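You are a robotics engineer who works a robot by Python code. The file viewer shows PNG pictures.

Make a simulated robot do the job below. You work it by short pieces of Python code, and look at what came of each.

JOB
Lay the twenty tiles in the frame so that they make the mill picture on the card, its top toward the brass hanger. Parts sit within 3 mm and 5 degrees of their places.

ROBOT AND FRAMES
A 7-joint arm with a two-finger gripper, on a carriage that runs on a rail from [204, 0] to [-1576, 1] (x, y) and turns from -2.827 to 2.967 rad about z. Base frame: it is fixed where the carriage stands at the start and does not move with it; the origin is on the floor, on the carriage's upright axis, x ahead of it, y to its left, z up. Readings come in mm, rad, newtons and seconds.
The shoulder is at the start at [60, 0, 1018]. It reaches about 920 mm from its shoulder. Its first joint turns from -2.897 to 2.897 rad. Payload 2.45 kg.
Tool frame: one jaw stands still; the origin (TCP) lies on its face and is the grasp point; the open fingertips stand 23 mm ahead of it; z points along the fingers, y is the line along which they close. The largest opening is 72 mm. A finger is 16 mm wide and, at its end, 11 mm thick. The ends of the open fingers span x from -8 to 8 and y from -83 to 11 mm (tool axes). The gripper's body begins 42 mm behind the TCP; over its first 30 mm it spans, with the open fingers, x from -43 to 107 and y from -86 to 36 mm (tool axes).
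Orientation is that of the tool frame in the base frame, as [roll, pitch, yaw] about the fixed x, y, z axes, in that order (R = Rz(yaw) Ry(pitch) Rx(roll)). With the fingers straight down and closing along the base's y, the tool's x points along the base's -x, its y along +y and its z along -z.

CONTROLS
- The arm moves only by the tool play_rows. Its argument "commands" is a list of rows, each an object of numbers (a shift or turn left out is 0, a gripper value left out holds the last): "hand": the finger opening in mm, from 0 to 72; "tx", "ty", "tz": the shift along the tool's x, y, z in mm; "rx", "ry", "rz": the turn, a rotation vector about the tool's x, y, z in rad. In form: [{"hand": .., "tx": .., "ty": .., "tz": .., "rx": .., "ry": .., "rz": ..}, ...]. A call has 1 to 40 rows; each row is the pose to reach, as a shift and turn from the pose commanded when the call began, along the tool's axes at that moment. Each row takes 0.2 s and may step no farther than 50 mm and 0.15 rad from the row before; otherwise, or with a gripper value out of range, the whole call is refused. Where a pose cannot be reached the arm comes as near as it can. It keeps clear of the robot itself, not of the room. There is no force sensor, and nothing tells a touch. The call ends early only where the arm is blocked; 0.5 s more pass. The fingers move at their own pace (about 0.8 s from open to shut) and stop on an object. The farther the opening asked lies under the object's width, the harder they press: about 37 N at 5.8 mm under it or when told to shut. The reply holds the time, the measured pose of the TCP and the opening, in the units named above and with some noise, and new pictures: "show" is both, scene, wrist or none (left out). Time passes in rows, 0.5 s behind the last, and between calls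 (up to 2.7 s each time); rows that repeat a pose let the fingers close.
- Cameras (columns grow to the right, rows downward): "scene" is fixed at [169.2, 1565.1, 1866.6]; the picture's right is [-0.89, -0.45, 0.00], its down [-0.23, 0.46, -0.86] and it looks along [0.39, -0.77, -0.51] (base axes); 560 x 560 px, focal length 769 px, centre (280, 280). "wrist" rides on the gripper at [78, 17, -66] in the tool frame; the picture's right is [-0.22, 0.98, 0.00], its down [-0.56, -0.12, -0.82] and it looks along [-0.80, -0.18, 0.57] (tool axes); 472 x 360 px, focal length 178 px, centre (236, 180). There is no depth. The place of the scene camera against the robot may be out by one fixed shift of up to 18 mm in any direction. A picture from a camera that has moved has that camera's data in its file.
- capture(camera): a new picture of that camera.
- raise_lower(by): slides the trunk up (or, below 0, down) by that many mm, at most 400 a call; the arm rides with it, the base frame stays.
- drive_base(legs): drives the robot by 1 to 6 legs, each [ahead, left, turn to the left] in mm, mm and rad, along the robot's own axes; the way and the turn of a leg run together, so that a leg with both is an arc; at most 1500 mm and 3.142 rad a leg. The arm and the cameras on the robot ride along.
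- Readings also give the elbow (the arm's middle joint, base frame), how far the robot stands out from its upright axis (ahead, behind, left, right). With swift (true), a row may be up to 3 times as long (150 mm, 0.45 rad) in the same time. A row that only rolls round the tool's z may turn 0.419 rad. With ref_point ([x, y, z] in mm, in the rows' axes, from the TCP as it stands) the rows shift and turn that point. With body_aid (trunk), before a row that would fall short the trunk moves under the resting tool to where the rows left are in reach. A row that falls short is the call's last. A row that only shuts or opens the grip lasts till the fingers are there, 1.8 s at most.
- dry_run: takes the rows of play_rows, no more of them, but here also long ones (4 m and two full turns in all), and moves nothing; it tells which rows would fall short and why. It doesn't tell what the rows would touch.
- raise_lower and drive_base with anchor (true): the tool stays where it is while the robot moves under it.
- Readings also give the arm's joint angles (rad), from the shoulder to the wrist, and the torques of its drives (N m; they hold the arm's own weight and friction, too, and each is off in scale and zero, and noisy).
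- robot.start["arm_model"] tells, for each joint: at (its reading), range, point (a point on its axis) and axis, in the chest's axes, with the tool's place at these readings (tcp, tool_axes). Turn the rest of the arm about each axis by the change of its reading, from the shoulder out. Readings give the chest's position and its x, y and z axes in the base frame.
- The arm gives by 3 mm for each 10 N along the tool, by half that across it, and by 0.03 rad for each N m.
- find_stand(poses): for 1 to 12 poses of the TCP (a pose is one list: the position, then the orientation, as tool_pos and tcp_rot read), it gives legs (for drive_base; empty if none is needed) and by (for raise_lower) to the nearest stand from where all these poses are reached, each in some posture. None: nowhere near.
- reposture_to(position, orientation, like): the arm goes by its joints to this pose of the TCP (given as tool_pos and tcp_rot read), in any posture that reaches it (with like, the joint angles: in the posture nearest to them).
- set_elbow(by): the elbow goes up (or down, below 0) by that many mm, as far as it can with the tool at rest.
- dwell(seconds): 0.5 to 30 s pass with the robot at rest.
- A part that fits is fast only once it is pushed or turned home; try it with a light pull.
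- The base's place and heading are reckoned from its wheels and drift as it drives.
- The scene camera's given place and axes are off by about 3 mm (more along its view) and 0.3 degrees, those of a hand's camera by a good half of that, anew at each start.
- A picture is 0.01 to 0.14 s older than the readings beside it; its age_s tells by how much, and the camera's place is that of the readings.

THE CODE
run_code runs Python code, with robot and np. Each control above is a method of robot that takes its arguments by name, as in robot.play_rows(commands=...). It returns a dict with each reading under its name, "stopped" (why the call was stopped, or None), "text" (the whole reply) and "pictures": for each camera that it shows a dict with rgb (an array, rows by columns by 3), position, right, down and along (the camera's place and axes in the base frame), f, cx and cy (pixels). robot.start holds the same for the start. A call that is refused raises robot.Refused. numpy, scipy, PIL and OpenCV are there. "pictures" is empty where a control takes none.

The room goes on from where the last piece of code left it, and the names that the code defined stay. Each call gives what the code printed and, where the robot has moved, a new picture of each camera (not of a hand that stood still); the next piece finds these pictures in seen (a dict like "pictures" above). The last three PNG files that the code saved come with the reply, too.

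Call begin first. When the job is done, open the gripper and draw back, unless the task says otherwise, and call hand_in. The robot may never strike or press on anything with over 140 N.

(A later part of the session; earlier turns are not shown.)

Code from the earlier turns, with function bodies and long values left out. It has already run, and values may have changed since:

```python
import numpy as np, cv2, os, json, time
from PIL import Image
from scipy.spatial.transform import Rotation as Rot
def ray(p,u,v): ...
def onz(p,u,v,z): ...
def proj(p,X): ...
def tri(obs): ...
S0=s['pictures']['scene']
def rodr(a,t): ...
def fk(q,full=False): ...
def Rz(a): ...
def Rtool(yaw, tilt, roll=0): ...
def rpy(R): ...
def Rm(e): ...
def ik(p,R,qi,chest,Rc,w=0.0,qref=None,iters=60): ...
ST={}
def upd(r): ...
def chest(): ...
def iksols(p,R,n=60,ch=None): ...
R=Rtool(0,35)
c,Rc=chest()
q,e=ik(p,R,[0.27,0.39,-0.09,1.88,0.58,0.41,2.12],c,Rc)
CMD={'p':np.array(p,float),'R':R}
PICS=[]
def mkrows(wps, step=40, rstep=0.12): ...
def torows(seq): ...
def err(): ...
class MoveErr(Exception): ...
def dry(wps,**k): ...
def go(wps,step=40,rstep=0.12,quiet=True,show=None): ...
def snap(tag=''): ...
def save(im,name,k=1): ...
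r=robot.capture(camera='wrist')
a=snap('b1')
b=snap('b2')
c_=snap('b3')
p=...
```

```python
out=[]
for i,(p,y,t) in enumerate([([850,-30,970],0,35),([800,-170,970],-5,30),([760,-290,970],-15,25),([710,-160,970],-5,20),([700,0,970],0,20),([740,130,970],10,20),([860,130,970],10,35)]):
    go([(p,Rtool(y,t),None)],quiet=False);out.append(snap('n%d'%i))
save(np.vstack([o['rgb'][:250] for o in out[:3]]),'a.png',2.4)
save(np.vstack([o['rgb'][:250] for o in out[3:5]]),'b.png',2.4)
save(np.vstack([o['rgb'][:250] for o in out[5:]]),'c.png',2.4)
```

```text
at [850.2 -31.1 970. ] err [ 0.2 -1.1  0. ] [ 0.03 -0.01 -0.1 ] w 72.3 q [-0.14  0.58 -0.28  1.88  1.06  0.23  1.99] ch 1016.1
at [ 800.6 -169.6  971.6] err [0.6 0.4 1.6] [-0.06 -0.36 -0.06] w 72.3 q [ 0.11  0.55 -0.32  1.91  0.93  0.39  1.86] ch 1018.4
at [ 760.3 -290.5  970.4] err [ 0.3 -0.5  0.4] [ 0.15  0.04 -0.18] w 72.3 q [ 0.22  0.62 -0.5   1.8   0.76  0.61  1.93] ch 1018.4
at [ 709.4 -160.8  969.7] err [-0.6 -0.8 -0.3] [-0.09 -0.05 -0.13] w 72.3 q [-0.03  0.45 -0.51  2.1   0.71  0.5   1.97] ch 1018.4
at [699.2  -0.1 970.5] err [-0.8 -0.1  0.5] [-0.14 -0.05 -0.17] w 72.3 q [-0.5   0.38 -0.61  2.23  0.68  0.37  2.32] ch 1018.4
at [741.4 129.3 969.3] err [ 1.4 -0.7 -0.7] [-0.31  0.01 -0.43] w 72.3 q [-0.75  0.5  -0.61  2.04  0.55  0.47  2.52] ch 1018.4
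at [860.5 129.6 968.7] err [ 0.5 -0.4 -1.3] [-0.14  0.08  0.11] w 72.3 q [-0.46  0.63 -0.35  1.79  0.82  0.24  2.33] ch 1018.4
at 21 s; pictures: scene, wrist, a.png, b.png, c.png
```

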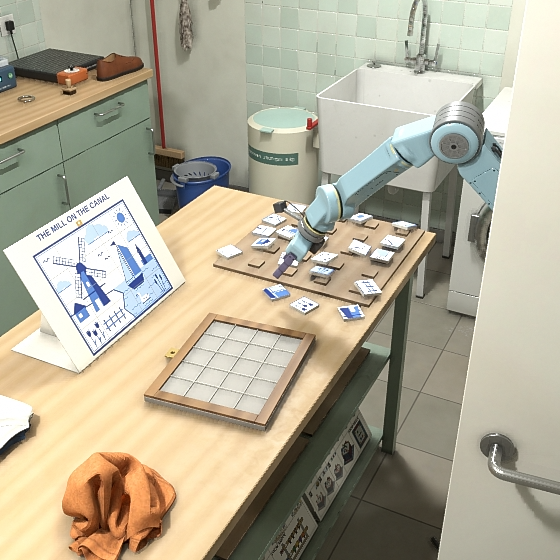

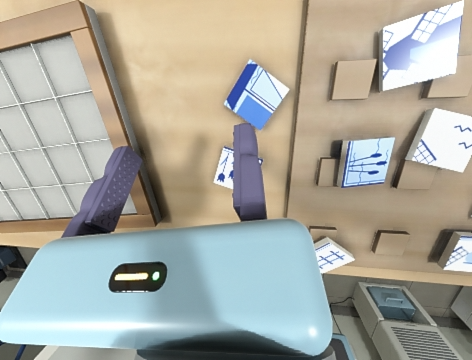

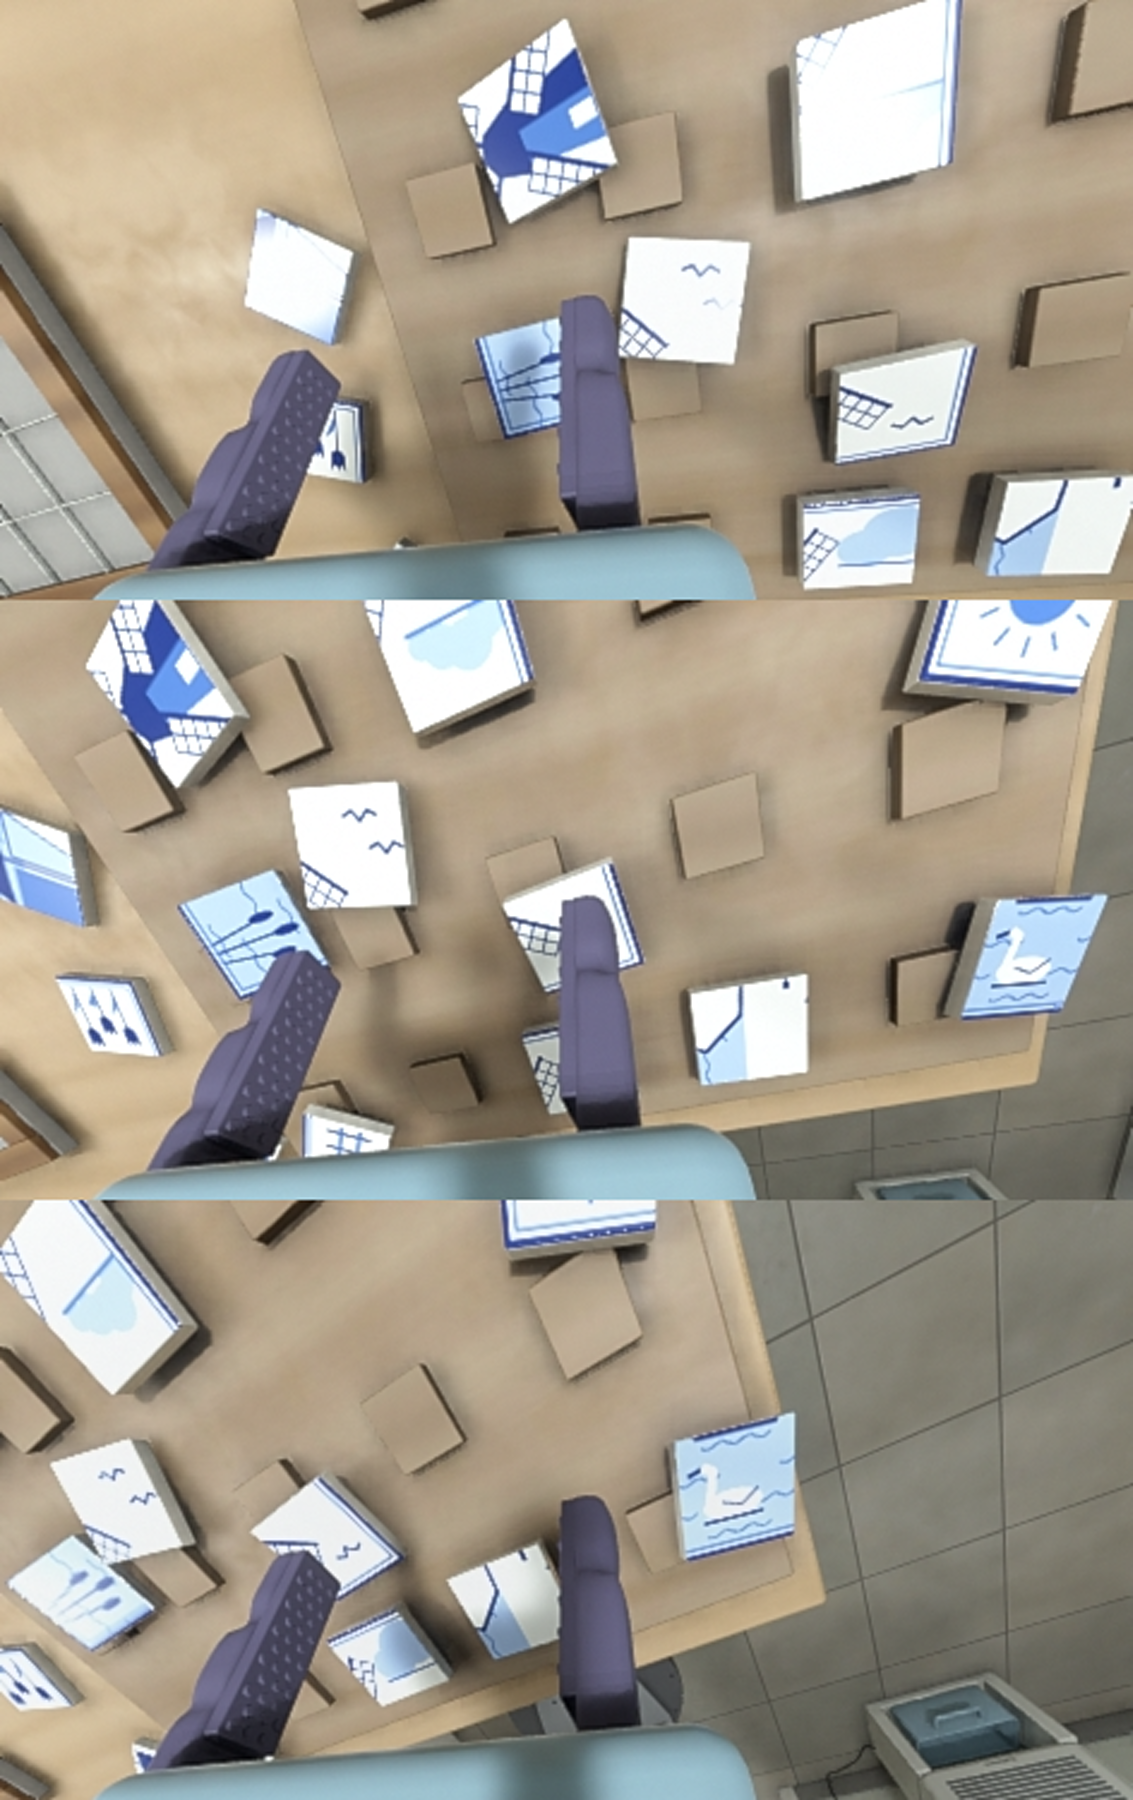

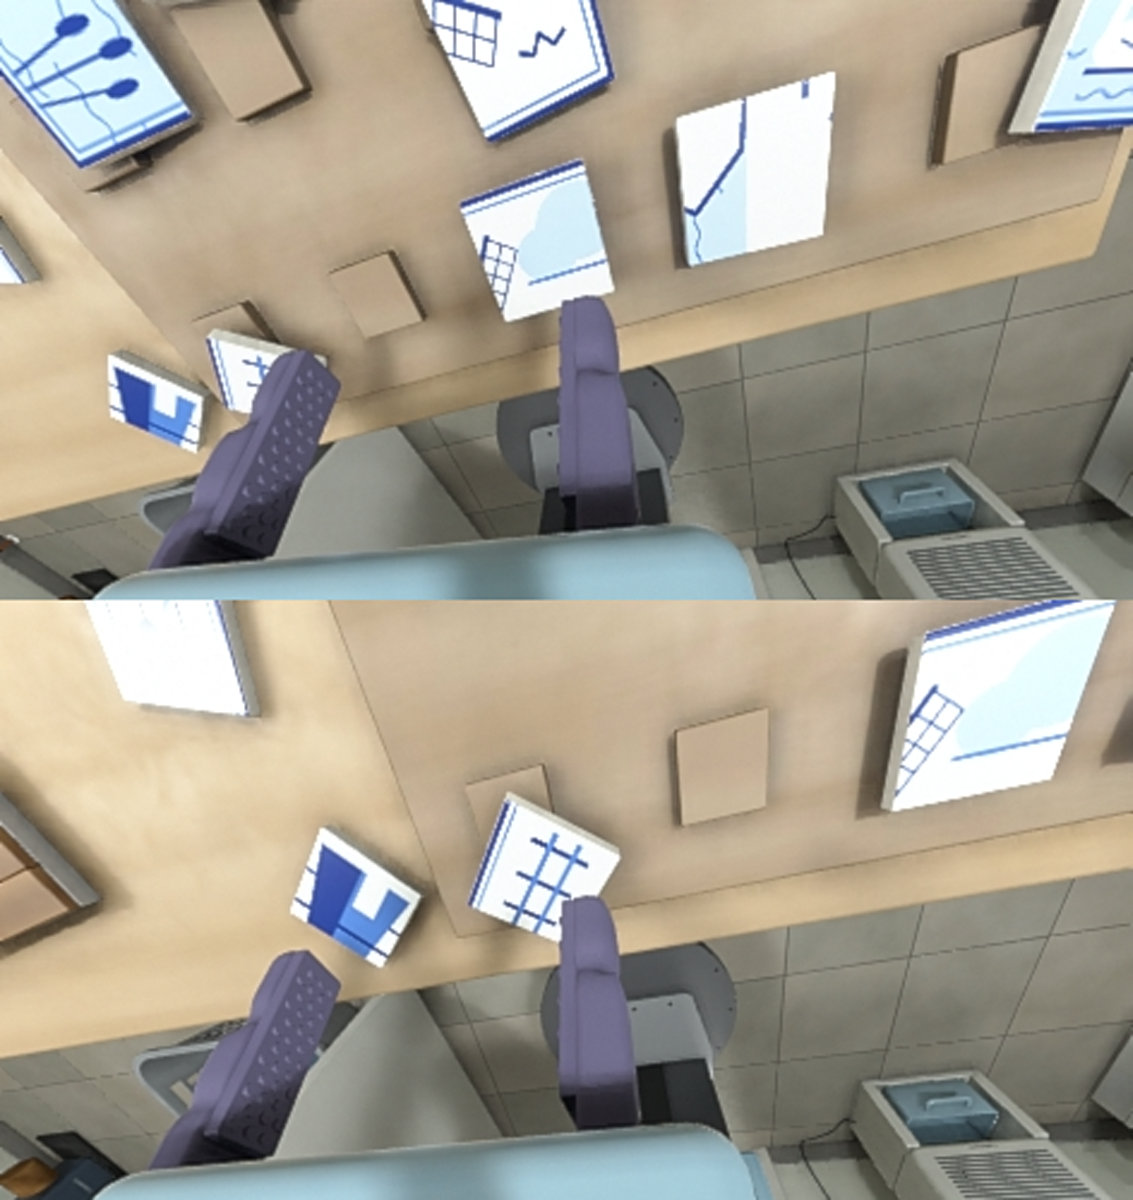

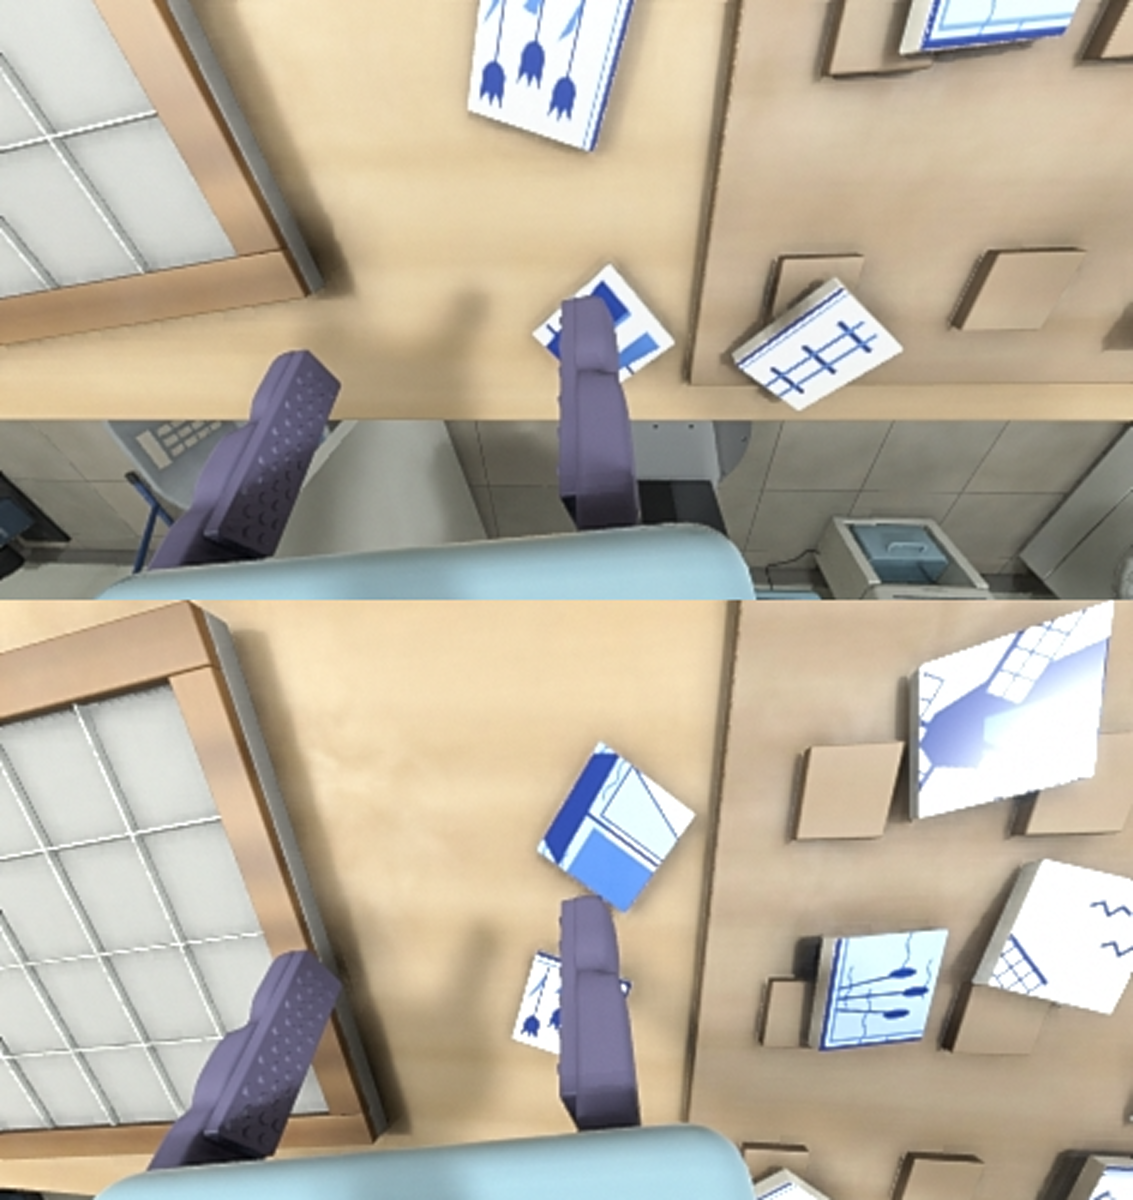

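```python
out=[]
for i,(p,y,t) in enumerate([([880,300,970],10,40),([760,310,970],10,25),([740,460,970],15,35),([850,450,980],20,50),([830,380,1060],10,50)]):
    w=[(p,Rtool(y,t),None)];d=dry(w)['text']
    if 'every row' not in d: print(i,d);continue
    go(w,quiet=False);out.append(snap('f%d'%i))
save(np.vstack([o['rgb'][:250] for o in out[:3]]),'a.png',2.4)
save(np.vstack([o['rgb'][:250] for o in out[3:5]]),'b.png',2.4)
```

```text
at [881.3 298.7 971. ] err [ 1.3 -1.3  1. ] [-0.15 -0.08 -0.28] w 72.3 q [-0.92  0.86 -0.7   1.52  0.81  0.35  2.69] ch 1018.0
at [760.5 309.4 970.2] err [ 0.5 -0.6  0.2] [ 0.1  -0.08 -0.28] w 72.3 q [-1.18  0.76 -0.87  1.75  0.66  0.62  2.74] ch 1018.5
at [741.2 459.9 971. ] err [ 1.2 -0.1  1. ] [-0.15  0.07 -0.19] w 72.3 q [-1.44  1.03 -1.11  1.52  0.87  0.7   2.81] ch 1019.1
at [850.9 448.2 979.3] err [ 0.9 -1.8 -0.7] [0.06 0.   0.18] w 72.3 q [-1.17  1.01 -0.87  1.38  1.19  0.33  2.5 ] ch 1019.0
at [ 830.4  379.6 1059. ] err [ 0.4 -0.4 -1. ] [-0.1  -0.21 -0.07] w 72.3 q [-1.31  0.93 -1.15  1.53  1.01  0.47  2.7 ] ch 1019.0
at 28 s; pictures: scene, wrist, a.png, b.png
```

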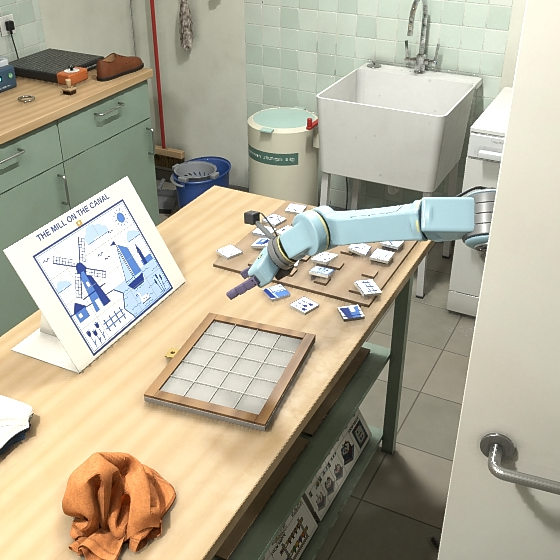

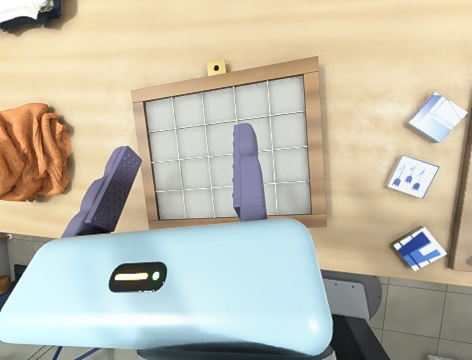

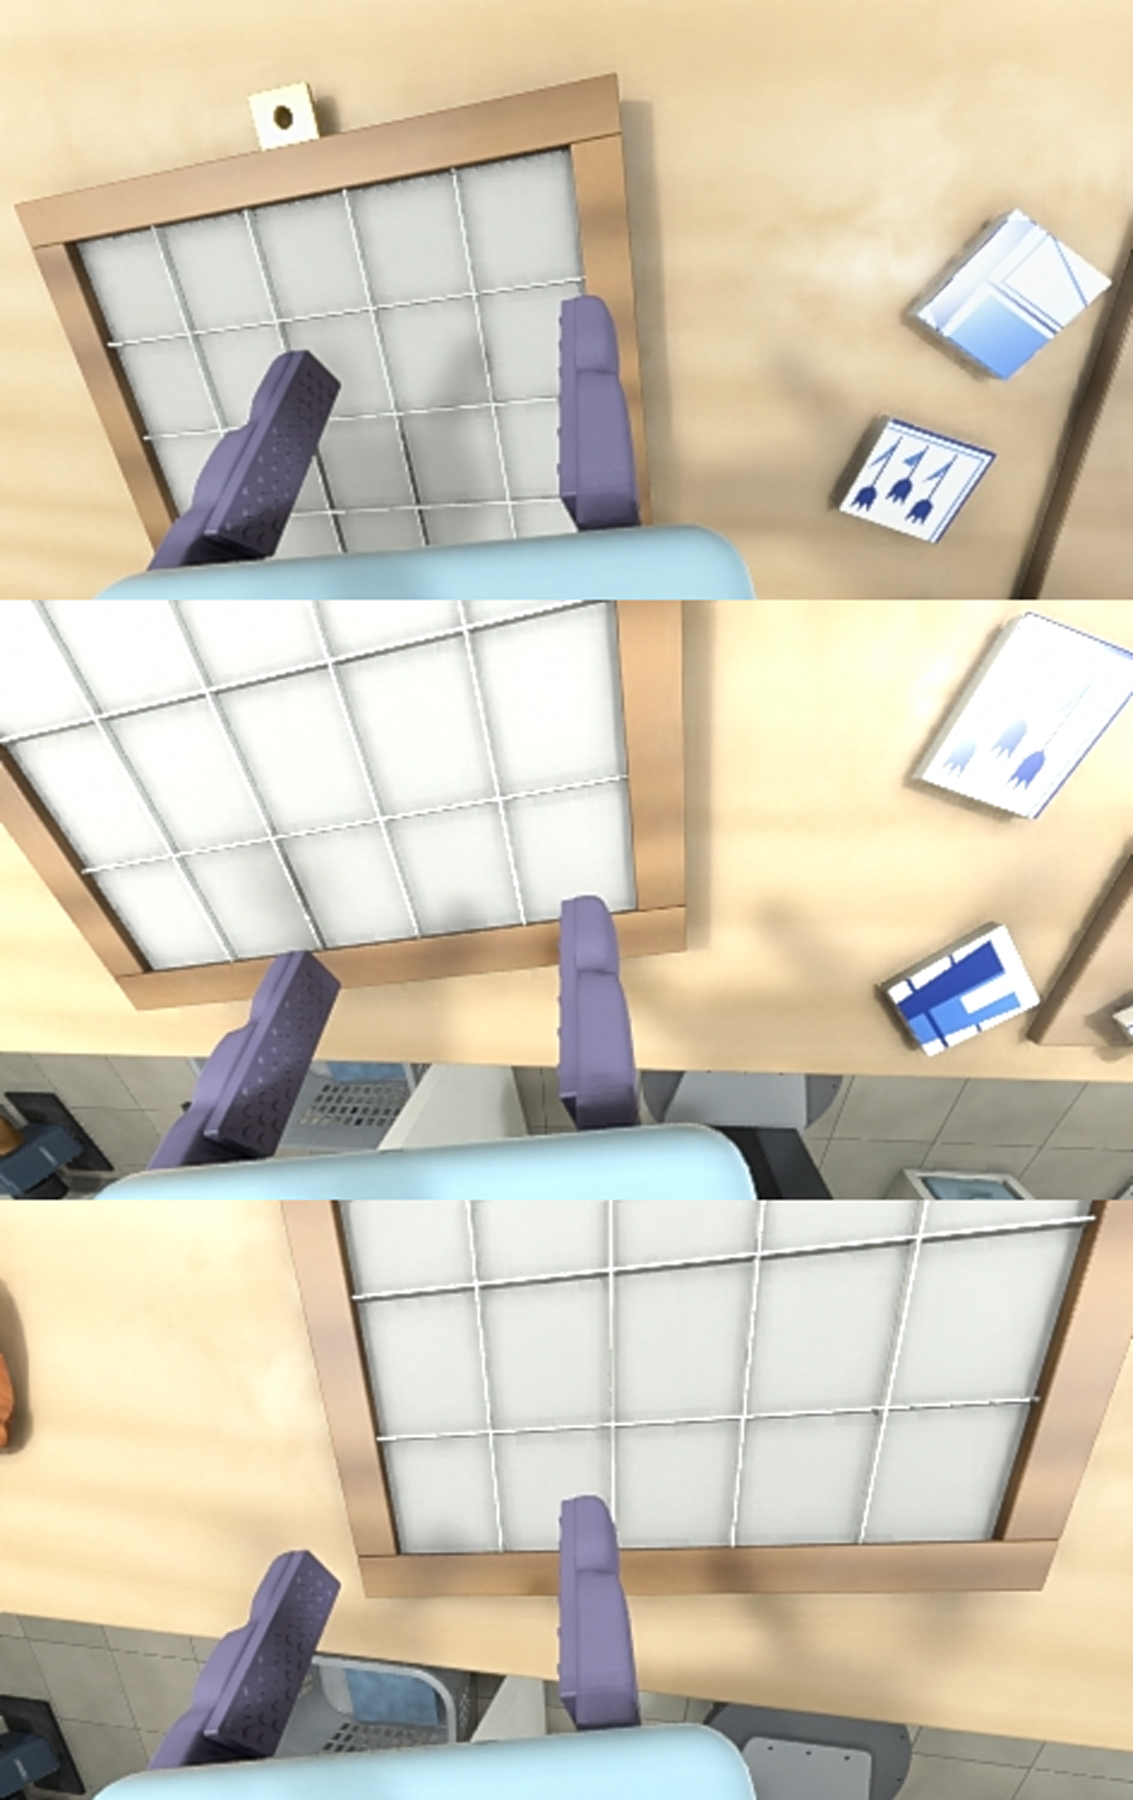

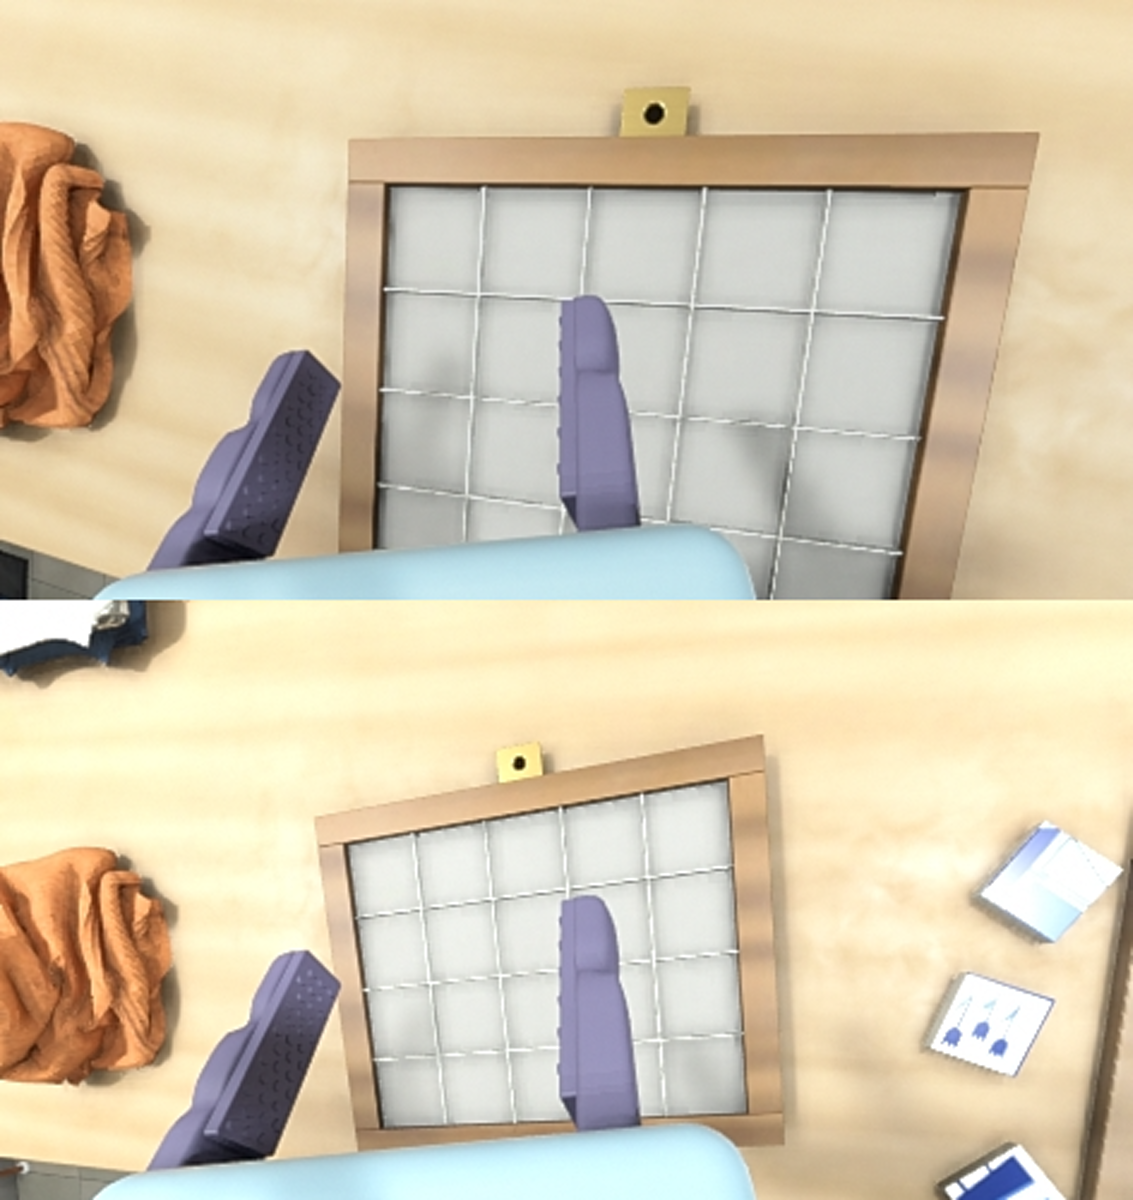

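```python
print(ST['elbow'])
for nm,(u,v) in dict(tl=(10,272),tr=(383,47)).items(): pass
w=[([900,300,1120],Rtool(10,80),None),([1010,300,1120],Rtool(10,100),None)]
print(dry(w)['text'])
go(w,quiet=False);print(ST['elbow']);a=snap('card0')
save(a['rgb'][:260],'a.png',3)
```

```text
[ 376.5  313.9 1250.9]
every row is in reach
at [1011.8  299.8 1119.1] err [ 1.8 -0.2 -0.9] [ 0.21  0.08 -0.21] w 72.3 q [-0.31  0.93  0.25  1.25  0.59 -0.99  2.94] ch 1018.2
[ 590.6  113.7 1232.1]
at 30 s; pictures: scene, wrist, a.png
```

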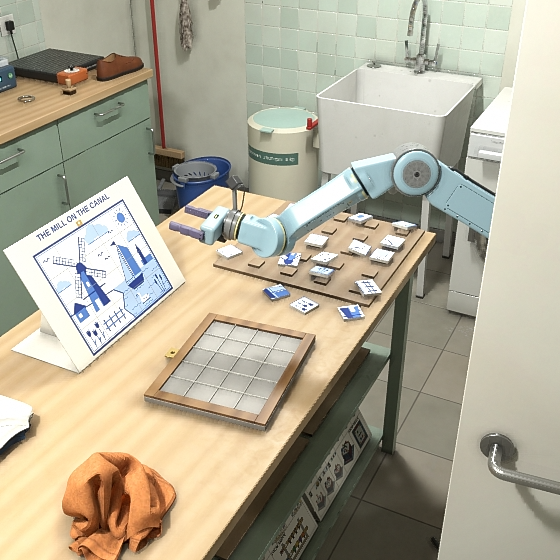

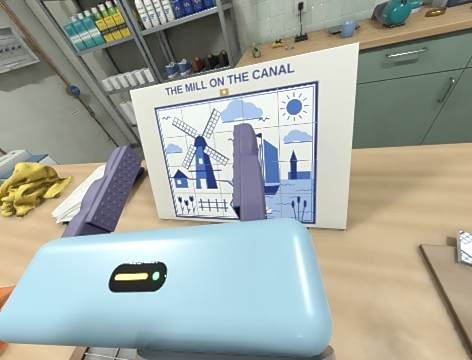

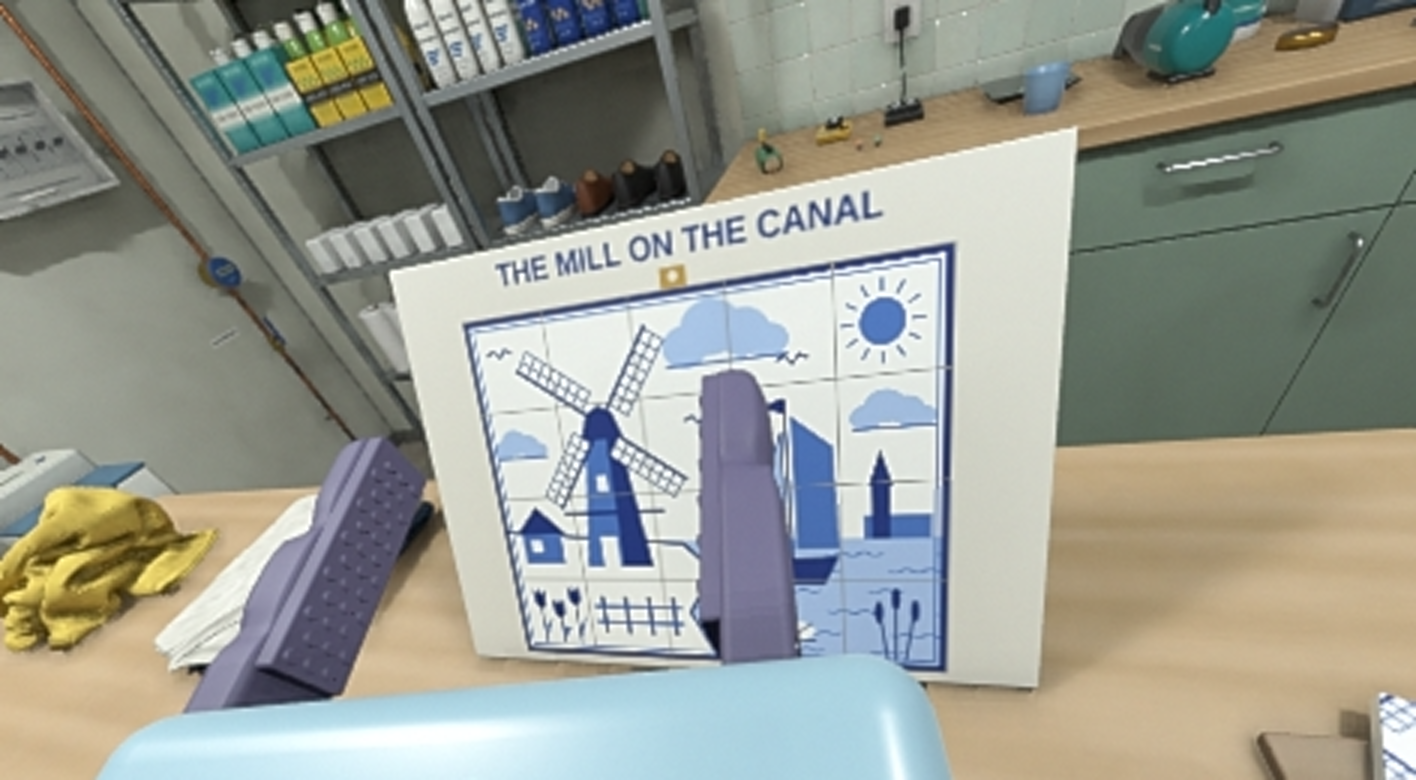

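```python
w=[([1020,370,1040],Rtool(15,85),None)]
print(dry(w)['text'])
go(w,quiet=False);print(ST['elbow']);b=snap('card1')
w=[([1040,260,1040],Rtool(15,85),None)]
print(dry(w)['text'])
go(w,quiet=False);print(ST['elbow']);c_=snap('card2')
save(b['rgb'][:260],'a.png',3);save(c_['rgb'][:260],'b.png',3)
```

```text
every row is in reach
at [1018.2  370.  1039.5] err [-1.8  0.  -0.5] [-0.25 -0.22 -0.12] w 72.3 q [-0.35  1.07  0.35  1.07  0.69 -0.69  2.59] ch 1018.1
[ 607.5  143.4 1184.5]
every row is in reach
at [1040.3  261.8 1038.8] err [ 0.3  1.8 -1.2] [-0.23 -0.03 -0.24] w 72.3 q [-0.06  1.04  0.56  1.23  0.43 -0.71  2.65] ch 1017.6
[ 626.2   43.5 1192.4]
at 33 s; pictures: scene, wrist, a.png, b.png
```

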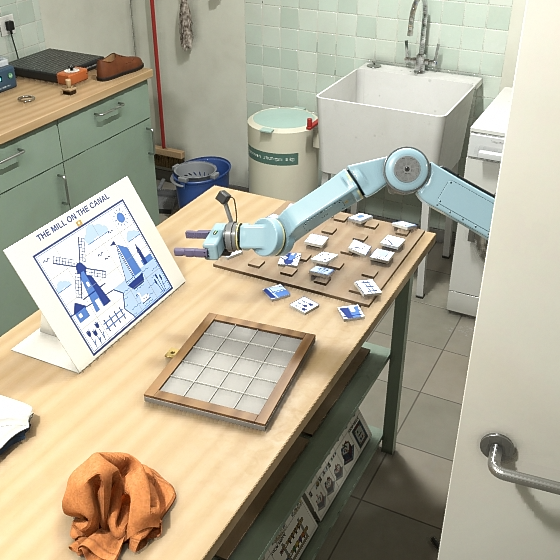

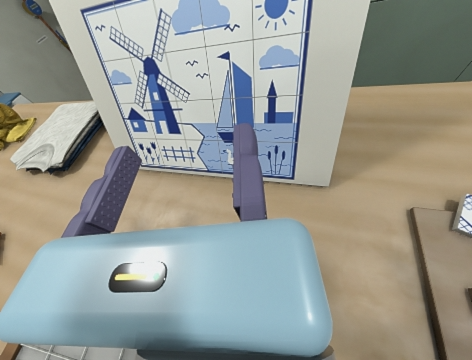

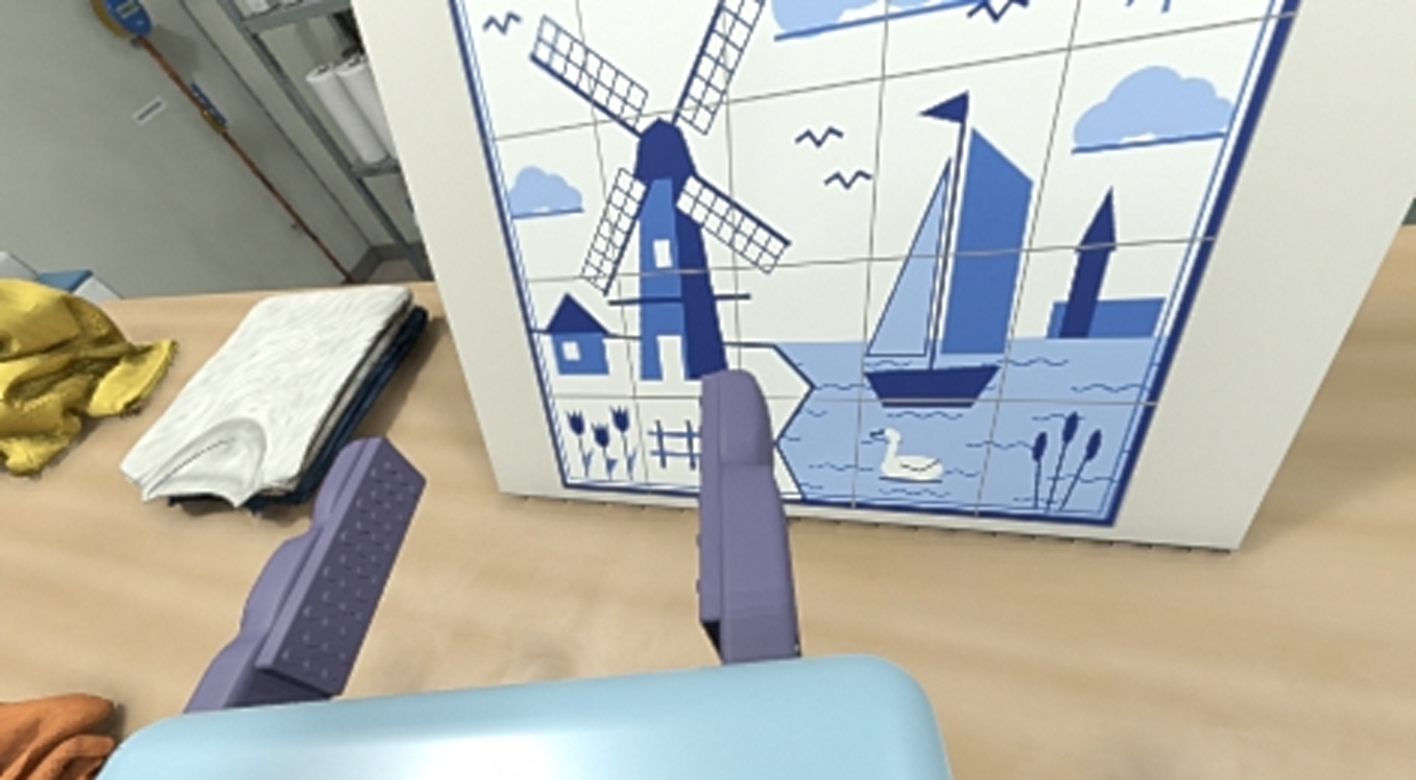

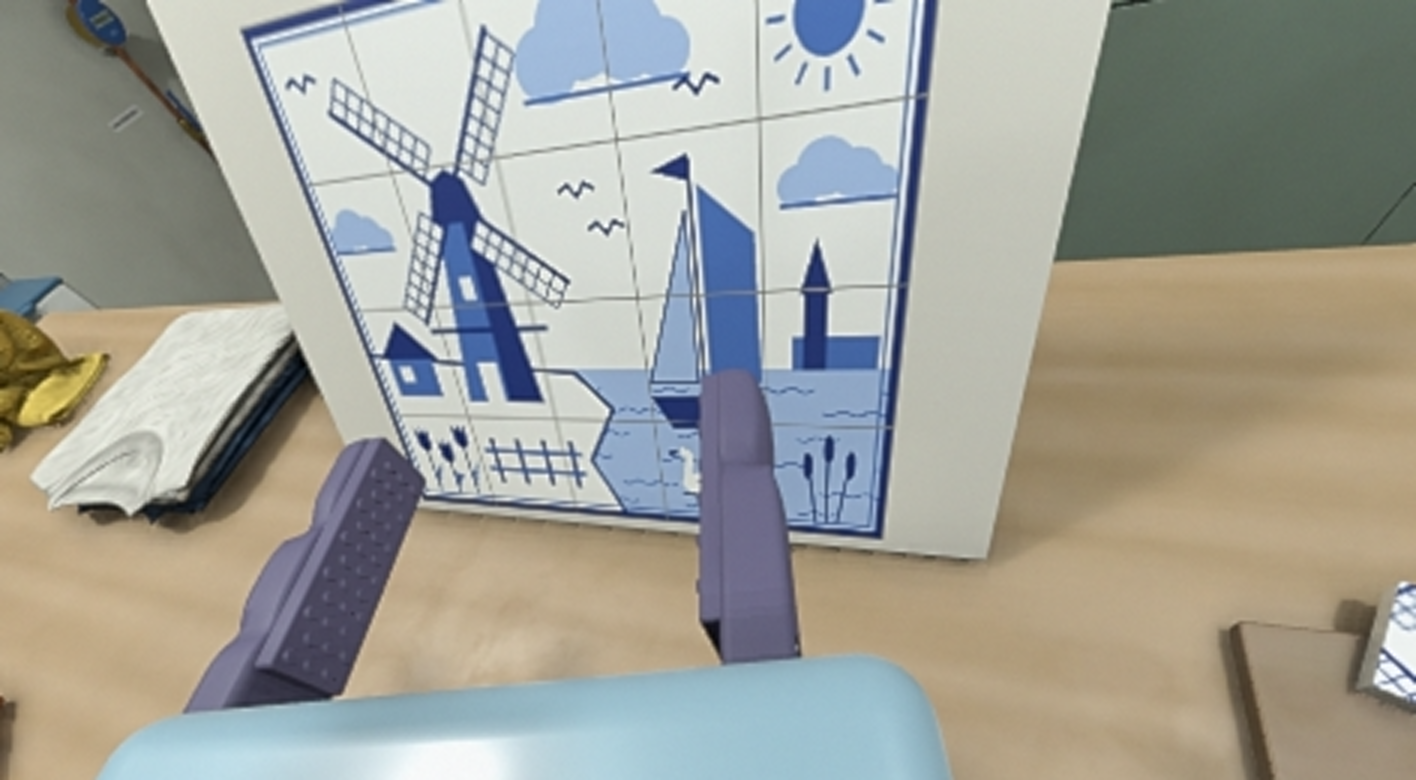

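```python
P={p['tag']:p for p in PICS}
def u3(x,y): return ((x+0.5)/3-0.5,(y+0.5)/3-0.5)
TL=tri([(P['card0'],*u3(463,323)),(P['card2'],*u3(242,31)),(S0,100/3,160+289/3)][:2]);print(TL)
BR=tri([(P['card0'],*u3(948,673)),(P['card1'],*u3(1114,526)),(P['card2'],*u3(883,540))]);print(BR)
BL=tri([(P['card0'],*u3(528,651)),(P['card1'],*u3(563,487)),(P['card2'],*u3(424,498))]);print(BL)
def rect(p,pts,dst,size):
    H,_=cv2.findHomography(np.array([u3(*a) for a in pts]),np.array(dst,float))
    return cv2.warpPerspective(p['rgb'],H,size,flags=cv2.INTER_CUBIC)
K=200
c0=rect(P['card0'],[(463,323),(956,242),(948,673),(528,651)],[(0,0),(5*K,0),(5*K,4*K),(0,4*K)],(5*K,4*K))
c1=rect(P['card1'],[(493,139),(1297,14),(1114,526),(563,487)],[(0,K),(5*K,K),(5*K,4*K),(0,4*K)],(5*K,4*K))
c2=rect(P['card2'],[(242,31),(928,95),(883,540),(424,498)],[(0,0),(5*K,K),(5*K,4*K),(0,4*K)],(5*K,4*K))
CARD=c1.copy();CARD[:K]=c0[:K];CARD[K//2+20:K]=c2[K//2+20:K];CARD[:K,:2*K]=c2[:K,:2*K];CARD[2*K:,K+50:2*K+150]=c2[2*K:,K+50:2*K+150]
v=CARD.copy()
for r_ in range(4):
    for c in range(5):
        cv2.putText(v,'%d%d'%(r_,c),(c*K+15,r_*K+35),0,0.8,(255,0,0),2)
save(v,'a.png');save(CARD,'card_flat.png')
```

```text
(array([1260.49,  544.43, 1071.29]), [0.4, 0.4])
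(array([1139.78,  226.66,  853.34]), [1.4, 1.6, 0.3])
(array([1139.71,  550.3 ,  847.23]), [2.1, 1.6, 0.6])
at 33 s; pictures: a.png, card_flat.png
```

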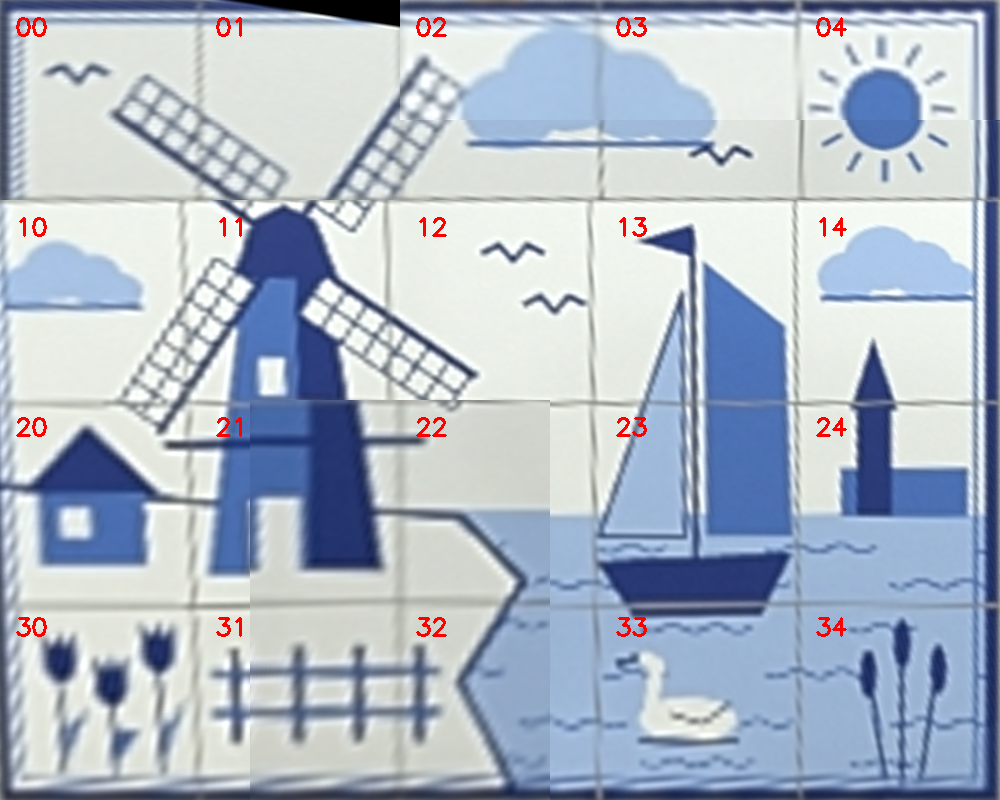

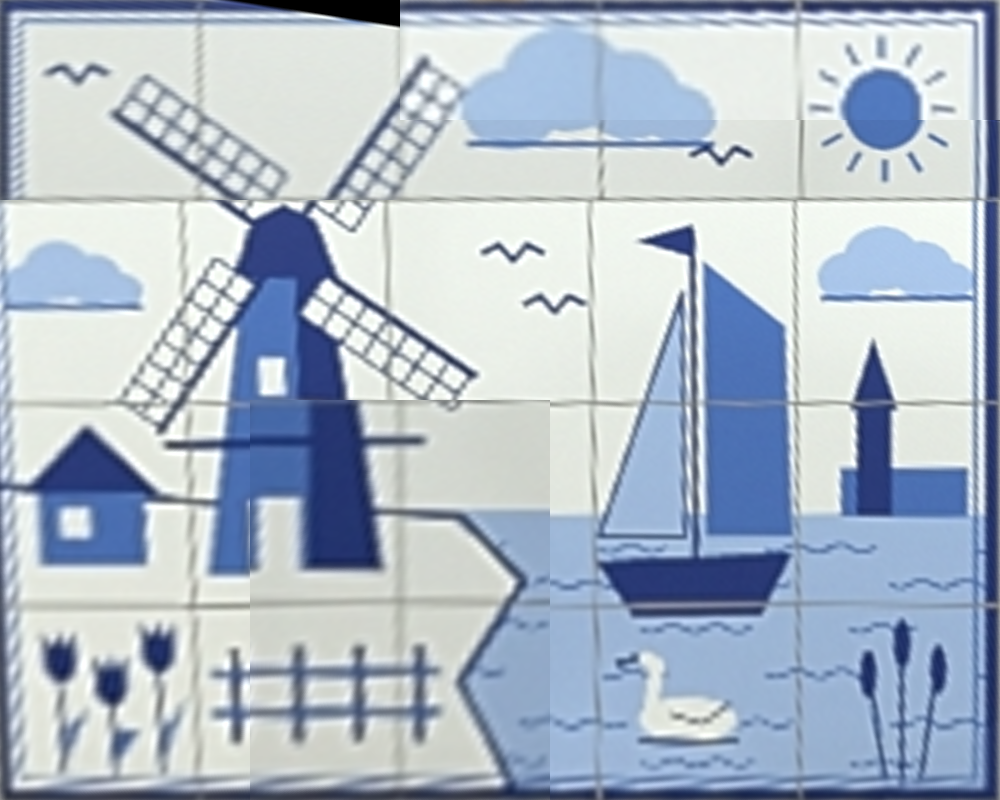

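```python
def uk(x,y,k): return ((x+0.5)/k-0.5,(y+0.5)/k-0.5)
def T(*a):
    X,e=tri([(P[t],*uk(x,y,k)) for t,x,y,k in a]);return X,e
k=2.4
fo={}
fo['TL']=T(('f3',349,140,k),('f0',15,204,k),('f4',314,217,k))
fo['TR']=T(('f3',1040,132,k),('f0',616,72,k),('f4',763,134,k),('n6',191,1,k))
fo['BR']=T(('f2',1043,390,k),('f1',686,349,k),('f4',784,545,k),('n5',305,296,k),('n6',373,542,k))
fo['BL']=T(('f2',365,398,k),('f1',135,409,k))
fo['iTL']=T(('f3',385,183,k),('f0',64,243,k),('f4',344,243,k))
fo['iTR']=T(('f3',969,189,k),('f0',573,143,k),('f4',731,178,k))
fo['iBL']=T(('f2',396,354,k),('f1',143,372,k))
fo['iBR']=T(('f2',1003,340,k),('f1',637,310,k))
fo['rib11']=T(('f3',479,295,k),('f0',193,334,k),('f4',422,307,k))
fo['rib14']=T(('f3',813,311,k),('f0',477,294,k),('f4',649,280,k),('n6',131,234,k))
fo['rib31']=T(('f2',492,232,k),('f1',179,256,k),('f4',441,455,k))
fo['rib34']=T(('f2',885,211,k),('f1',500,199,k),('n5',52,137,k))
fo['boardNL']=T(('n5',692,382,k),('n4',458,337,k))
fo['boardFL']=T(('b3',541,160,3),('b1',322,254,3),('b2',22,394,3))
fo['boardFR']=T(('b1',1235,4,3),('b2',803,2,3))
fo['tableNR']=T(('n1',1036,482,k),('n2',824,401,k),('n3',1096,256,k))
fo['boat1']=T(('n6',602,141,k),('f0',1017,208,k),('n0',259,208,k),('b3',502,574,3))
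fo['boat2']=T(('n6',696,215,k),('f0',1111,283,k),('n0',354,250,k),('b3',593,624,3))
fo['boat3']=T(('n6',624,313,k),('f0',1004,379,k),('n0',334,345,k))
fo['boat4']=T(('n6',537,251,k),('f0',915,312,k),('n0',245,305,k),('b3',461,664,3))
for a,b in fo.items():print(a,b)
print(np.linalg.norm(fo['boat1'][0]-fo['boat2'][0]),np.linalg.norm(fo['boat3'][0]-fo['boat2'][0]),np.linalg.norm(fo['boat3'][0]-fo['boat4'][0]))
```

```text
TL (array([955.27, 611.14, 862.45]), [1.4, 0.1, 1.5])
TR (array([993.85, 295.53, 863.15]), [0.7, 0.8, 1.3, 1.5])
BR (array([735.02, 262.86, 862.49]), [1.3, 1.2, 1.1, 1.7, 0.5])
BL (array([696.52, 579.72, 861.11]), [0.6, 0.6])
iTL (array([935.67, 585.77, 863.68]), [1.1, 0.3, 1.3])
iTR (array([971.54, 312.51, 858.33]), [0.6, 0.4, 1.0])
iBL (array([721.33, 560.27, 861.26]), [0.3, 0.3])
iBR (array([755.27, 287.16, 862.9 ]), [0.4, 0.4])
rib11 (array([889.14, 525.95, 858.51]), [1.3, 1.0, 2.1])
rib14 (array([908.43, 361.11, 860.  ]), [1.2, 1.5, 0.4, 1.2])
rib31 (array([781.01, 512.06, 855.78]), [1.3, 0.7, 0.6])
rib34 (array([800.32, 347.32, 858.31]), [1.0, 0.7, 1.7])
boardNL (array([678.2 ,  73.49, 848.79]), [1.1, 1.1])
boardFL (array([1114.54,   76.73,  851.02]), [0.7, 1.1, 0.5])
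boardFR (array([1113.96, -361.87,  856.19]), [0.1, 0.1])
tableNR (array([ 649.61, -379.11,  840.11]), [1.6, 0.3, 1.3])
boat1 (array([940.27, 128.55, 851.24]), [0.8, 1.4, 1.2, 1.0])
boat2 (array([911.54,  86.43, 851.2 ]), [0.6, 0.5, 0.9, 0.7])
boat3 (array([869.5 , 115.79, 850.14]), [1.0, 1.5, 1.6])
boat4 (array([898.27, 158.4 , 850.73]), [0.4, 1.9, 1.3, 0.4])
50.98916042471104 51.2904120826992 51.417095437009614
at 33 s; pictures: none, as the robot has not moved
```

```python
from scipy.ndimage import map_coordinates
# mask of the open gripper
def polymask(polys,k=3,grow=3):
    m=np.zeros((360,472),np.uint8)
    for pl in polys: cv2.fillPoly(m,[np.round(np.array(pl)/k).astype(np.int32)],1)
    return cv2.dilate(m,np.ones((2*grow+1,2*grow+1),np.uint8))>0
BODY=[(0,1080),(0,960),(100,770),(150,725),(190,712),(860,654),(905,665),(935,710),(1000,970),(1000,1080)]
FIX=[(702,376),(735,368),(757,376),(772,420),(778,480),(792,540),(802,660),(720,664),(699,620),(697,500)]
MOV=[(385,436),(426,482),(341,694),(330,703),(185,714),(215,665),(240,635),(248,590),(275,545),(310,528),(320,485),(350,443)]
MASK=polymask([BODY,FIX,MOV])
CAL=dict(t=np.zeros(3),r=np.zeros(3),k1=0.0,fs=1.0)
def camRt(p,cal=None,j=None):
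    cal=cal or CAL
    Rc=np.stack([p['right'],p['down'],p['along']],1);U,_,Vt=np.linalg.svd(Rc);Rc=U@Vt
    o=np.array(p['position'],float)+Rc@cal['t'];Rc=Rc@Rot.from_rotvec(cal['r']).as_matrix()
    j=p.get('j') if j is None else j
    if j is not None: o=o+j[:3];Rc=Rot.from_rotvec(j[3:]).as_matrix()@Rc
    return Rc,o
def pj(p,X,cal=None,j=None,Rt=None):
    cal=cal or CAL
    Rc,o=Rt or camRt(p,cal,j);Y=(np.atleast_2d(X)-o)@Rc
    n=Y[:,:2]/np.maximum(Y[:,2:],1e-3);n=n*(1+cal['k1']*np.minimum((n**2).sum(1,keepdims=True),4))
    return n*p['f']*cal['fs']+np.array([p['cx'],p['cy']])-0.5
def samp(im,uv):
    sh=uv.shape[:-1];u=uv.reshape(-1,2)
    if im.ndim==2: return map_coordinates(im,[u[:,1],u[:,0]],order=1,mode='nearest').reshape(sh)
    return np.stack([map_coordinates(im[...,c].astype(np.float32),[u[:,1],u[:,0]],order=1,mode='nearest').reshape(sh) for c in range(im.shape[2])],-1)
def vis(uv,mask=None):
    mask=MASK if mask is None else mask
    ok=(uv[:,0]>4)&(uv[:,0]<467)&(uv[:,1]>4)&(uv[:,1]<355)
    ii=np.clip(np.round(uv).astype(int),0,[471,359]);return ok&~mask[ii[:,1],ii[:,0]]
def ortho(p,O,ex,ey,w,h,res=4,maskit=False,mask=None):
    # picture of plane: columns along ex, rows along ey, centred at O
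    a=(np.arange(int(w*res))+.5)/res-w/2;b=(np.arange(int(h*res))+.5)/res-h/2
    X=np.array(O)+a[None,:,None]*np.array(ex)+b[:,None,None]*np.array(ey)
    uv=pj(p,X.reshape(-1,3));m=vis(uv,mask).reshape(len(b),len(a));uv=uv.reshape(len(b),len(a),2).astype(np.float32)
    im=cv2.remap(p['rgb'],uv[...,0],uv[...,1],cv2.INTER_CUBIC)
    return (im,m) if maskit else im
# frame parameters: cx,cy,yaw,ztop,zrib,pitch,W,H
FR=np.array([845,437,np.radians(7.0),862.4,858.3,55,319,261.])
def fax(F): return np.array([np.cos(F[2]),np.sin(F[2]),0]),np.array([np.sin(F[2]),-np.cos(F[2]),0])  # up,right
def fpt(F,r,u,z):
    up,rt=fax(F);r=np.asarray(r,float);u=np.asarray(u,float)
    return np.array([F[0],F[1],0])+r[...,None]*rt+u[...,None]*up+np.asarray(z,float)[...,None]*np.array([0,0,1.])
def frame_pts(F):
    A=[];D=[];ty=[];up,rt=fax(F);pt=F[5]
    for i in range(1,5):
        for r_ in range(4):
            for s_ in (.2,.4,.6,.8): A.append(fpt(F,(i-2.5)*pt,(r_+s_-2)*pt,F[4]));D.append(up);ty.append(0)
    for i in range(1,4):
        for c in range(5):
            for s_ in (.2,.4,.6,.8): A.append(fpt(F,(c+s_-2.5)*pt,(i-2)*pt,F[4]));D.append(rt);ty.append(0)
    for sg in (-1,1):
        for s_ in np.linspace(-.47,.47,20):
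            A.append(fpt(F,sg*F[6]/2,s_*F[7],F[3]));D.append(up*sg);ty.append(1)
            A.append(fpt(F,s_*F[6],sg*F[7]/2,F[3]));D.append(-rt*sg);ty.append(1)
    return np.array(A),np.array(D),np.array(ty)
ims=[]
for t in ['f0','f1','f2','f3','f4','n6']:
    up,rt=fax(FR);ims.append(ortho(P[t],[FR[0],FR[1],FR[4]],rt,-up,340,280,1.6))
save(np.vstack([np.hstack(ims[:3]),np.hstack(ims[3:])]),'a.png')
v=P['f3']['rgb'].copy();v[MASK]=v[MASK]//2;save(v,'b.png',2)
# reading noise
Z=[];
for i in range(8):
    r=upd(robot.dwell(seconds=0.5));Z.append(np.r_[ST['tool_pos'],ST['tcp_rot']*1000])
Z=np.array(Z);print(Z.std(0),Z.mean(0))
Z=np.array([np.r_[(q:=robot.capture(camera='wrist')['pictures']['wrist'])['position'],1000*q['along']] for i in range(6)]);print(Z.std(0))
```

```text
[0.   0.03 0.04 0.   0.   0.  ] [ 1040.5    261.89  1038.78  3090.   -1484.     308.  ]
[0. 0. 0. 0. 0. 0.]
at 37 s; pictures: scene, wrist, a.png, b.png
```

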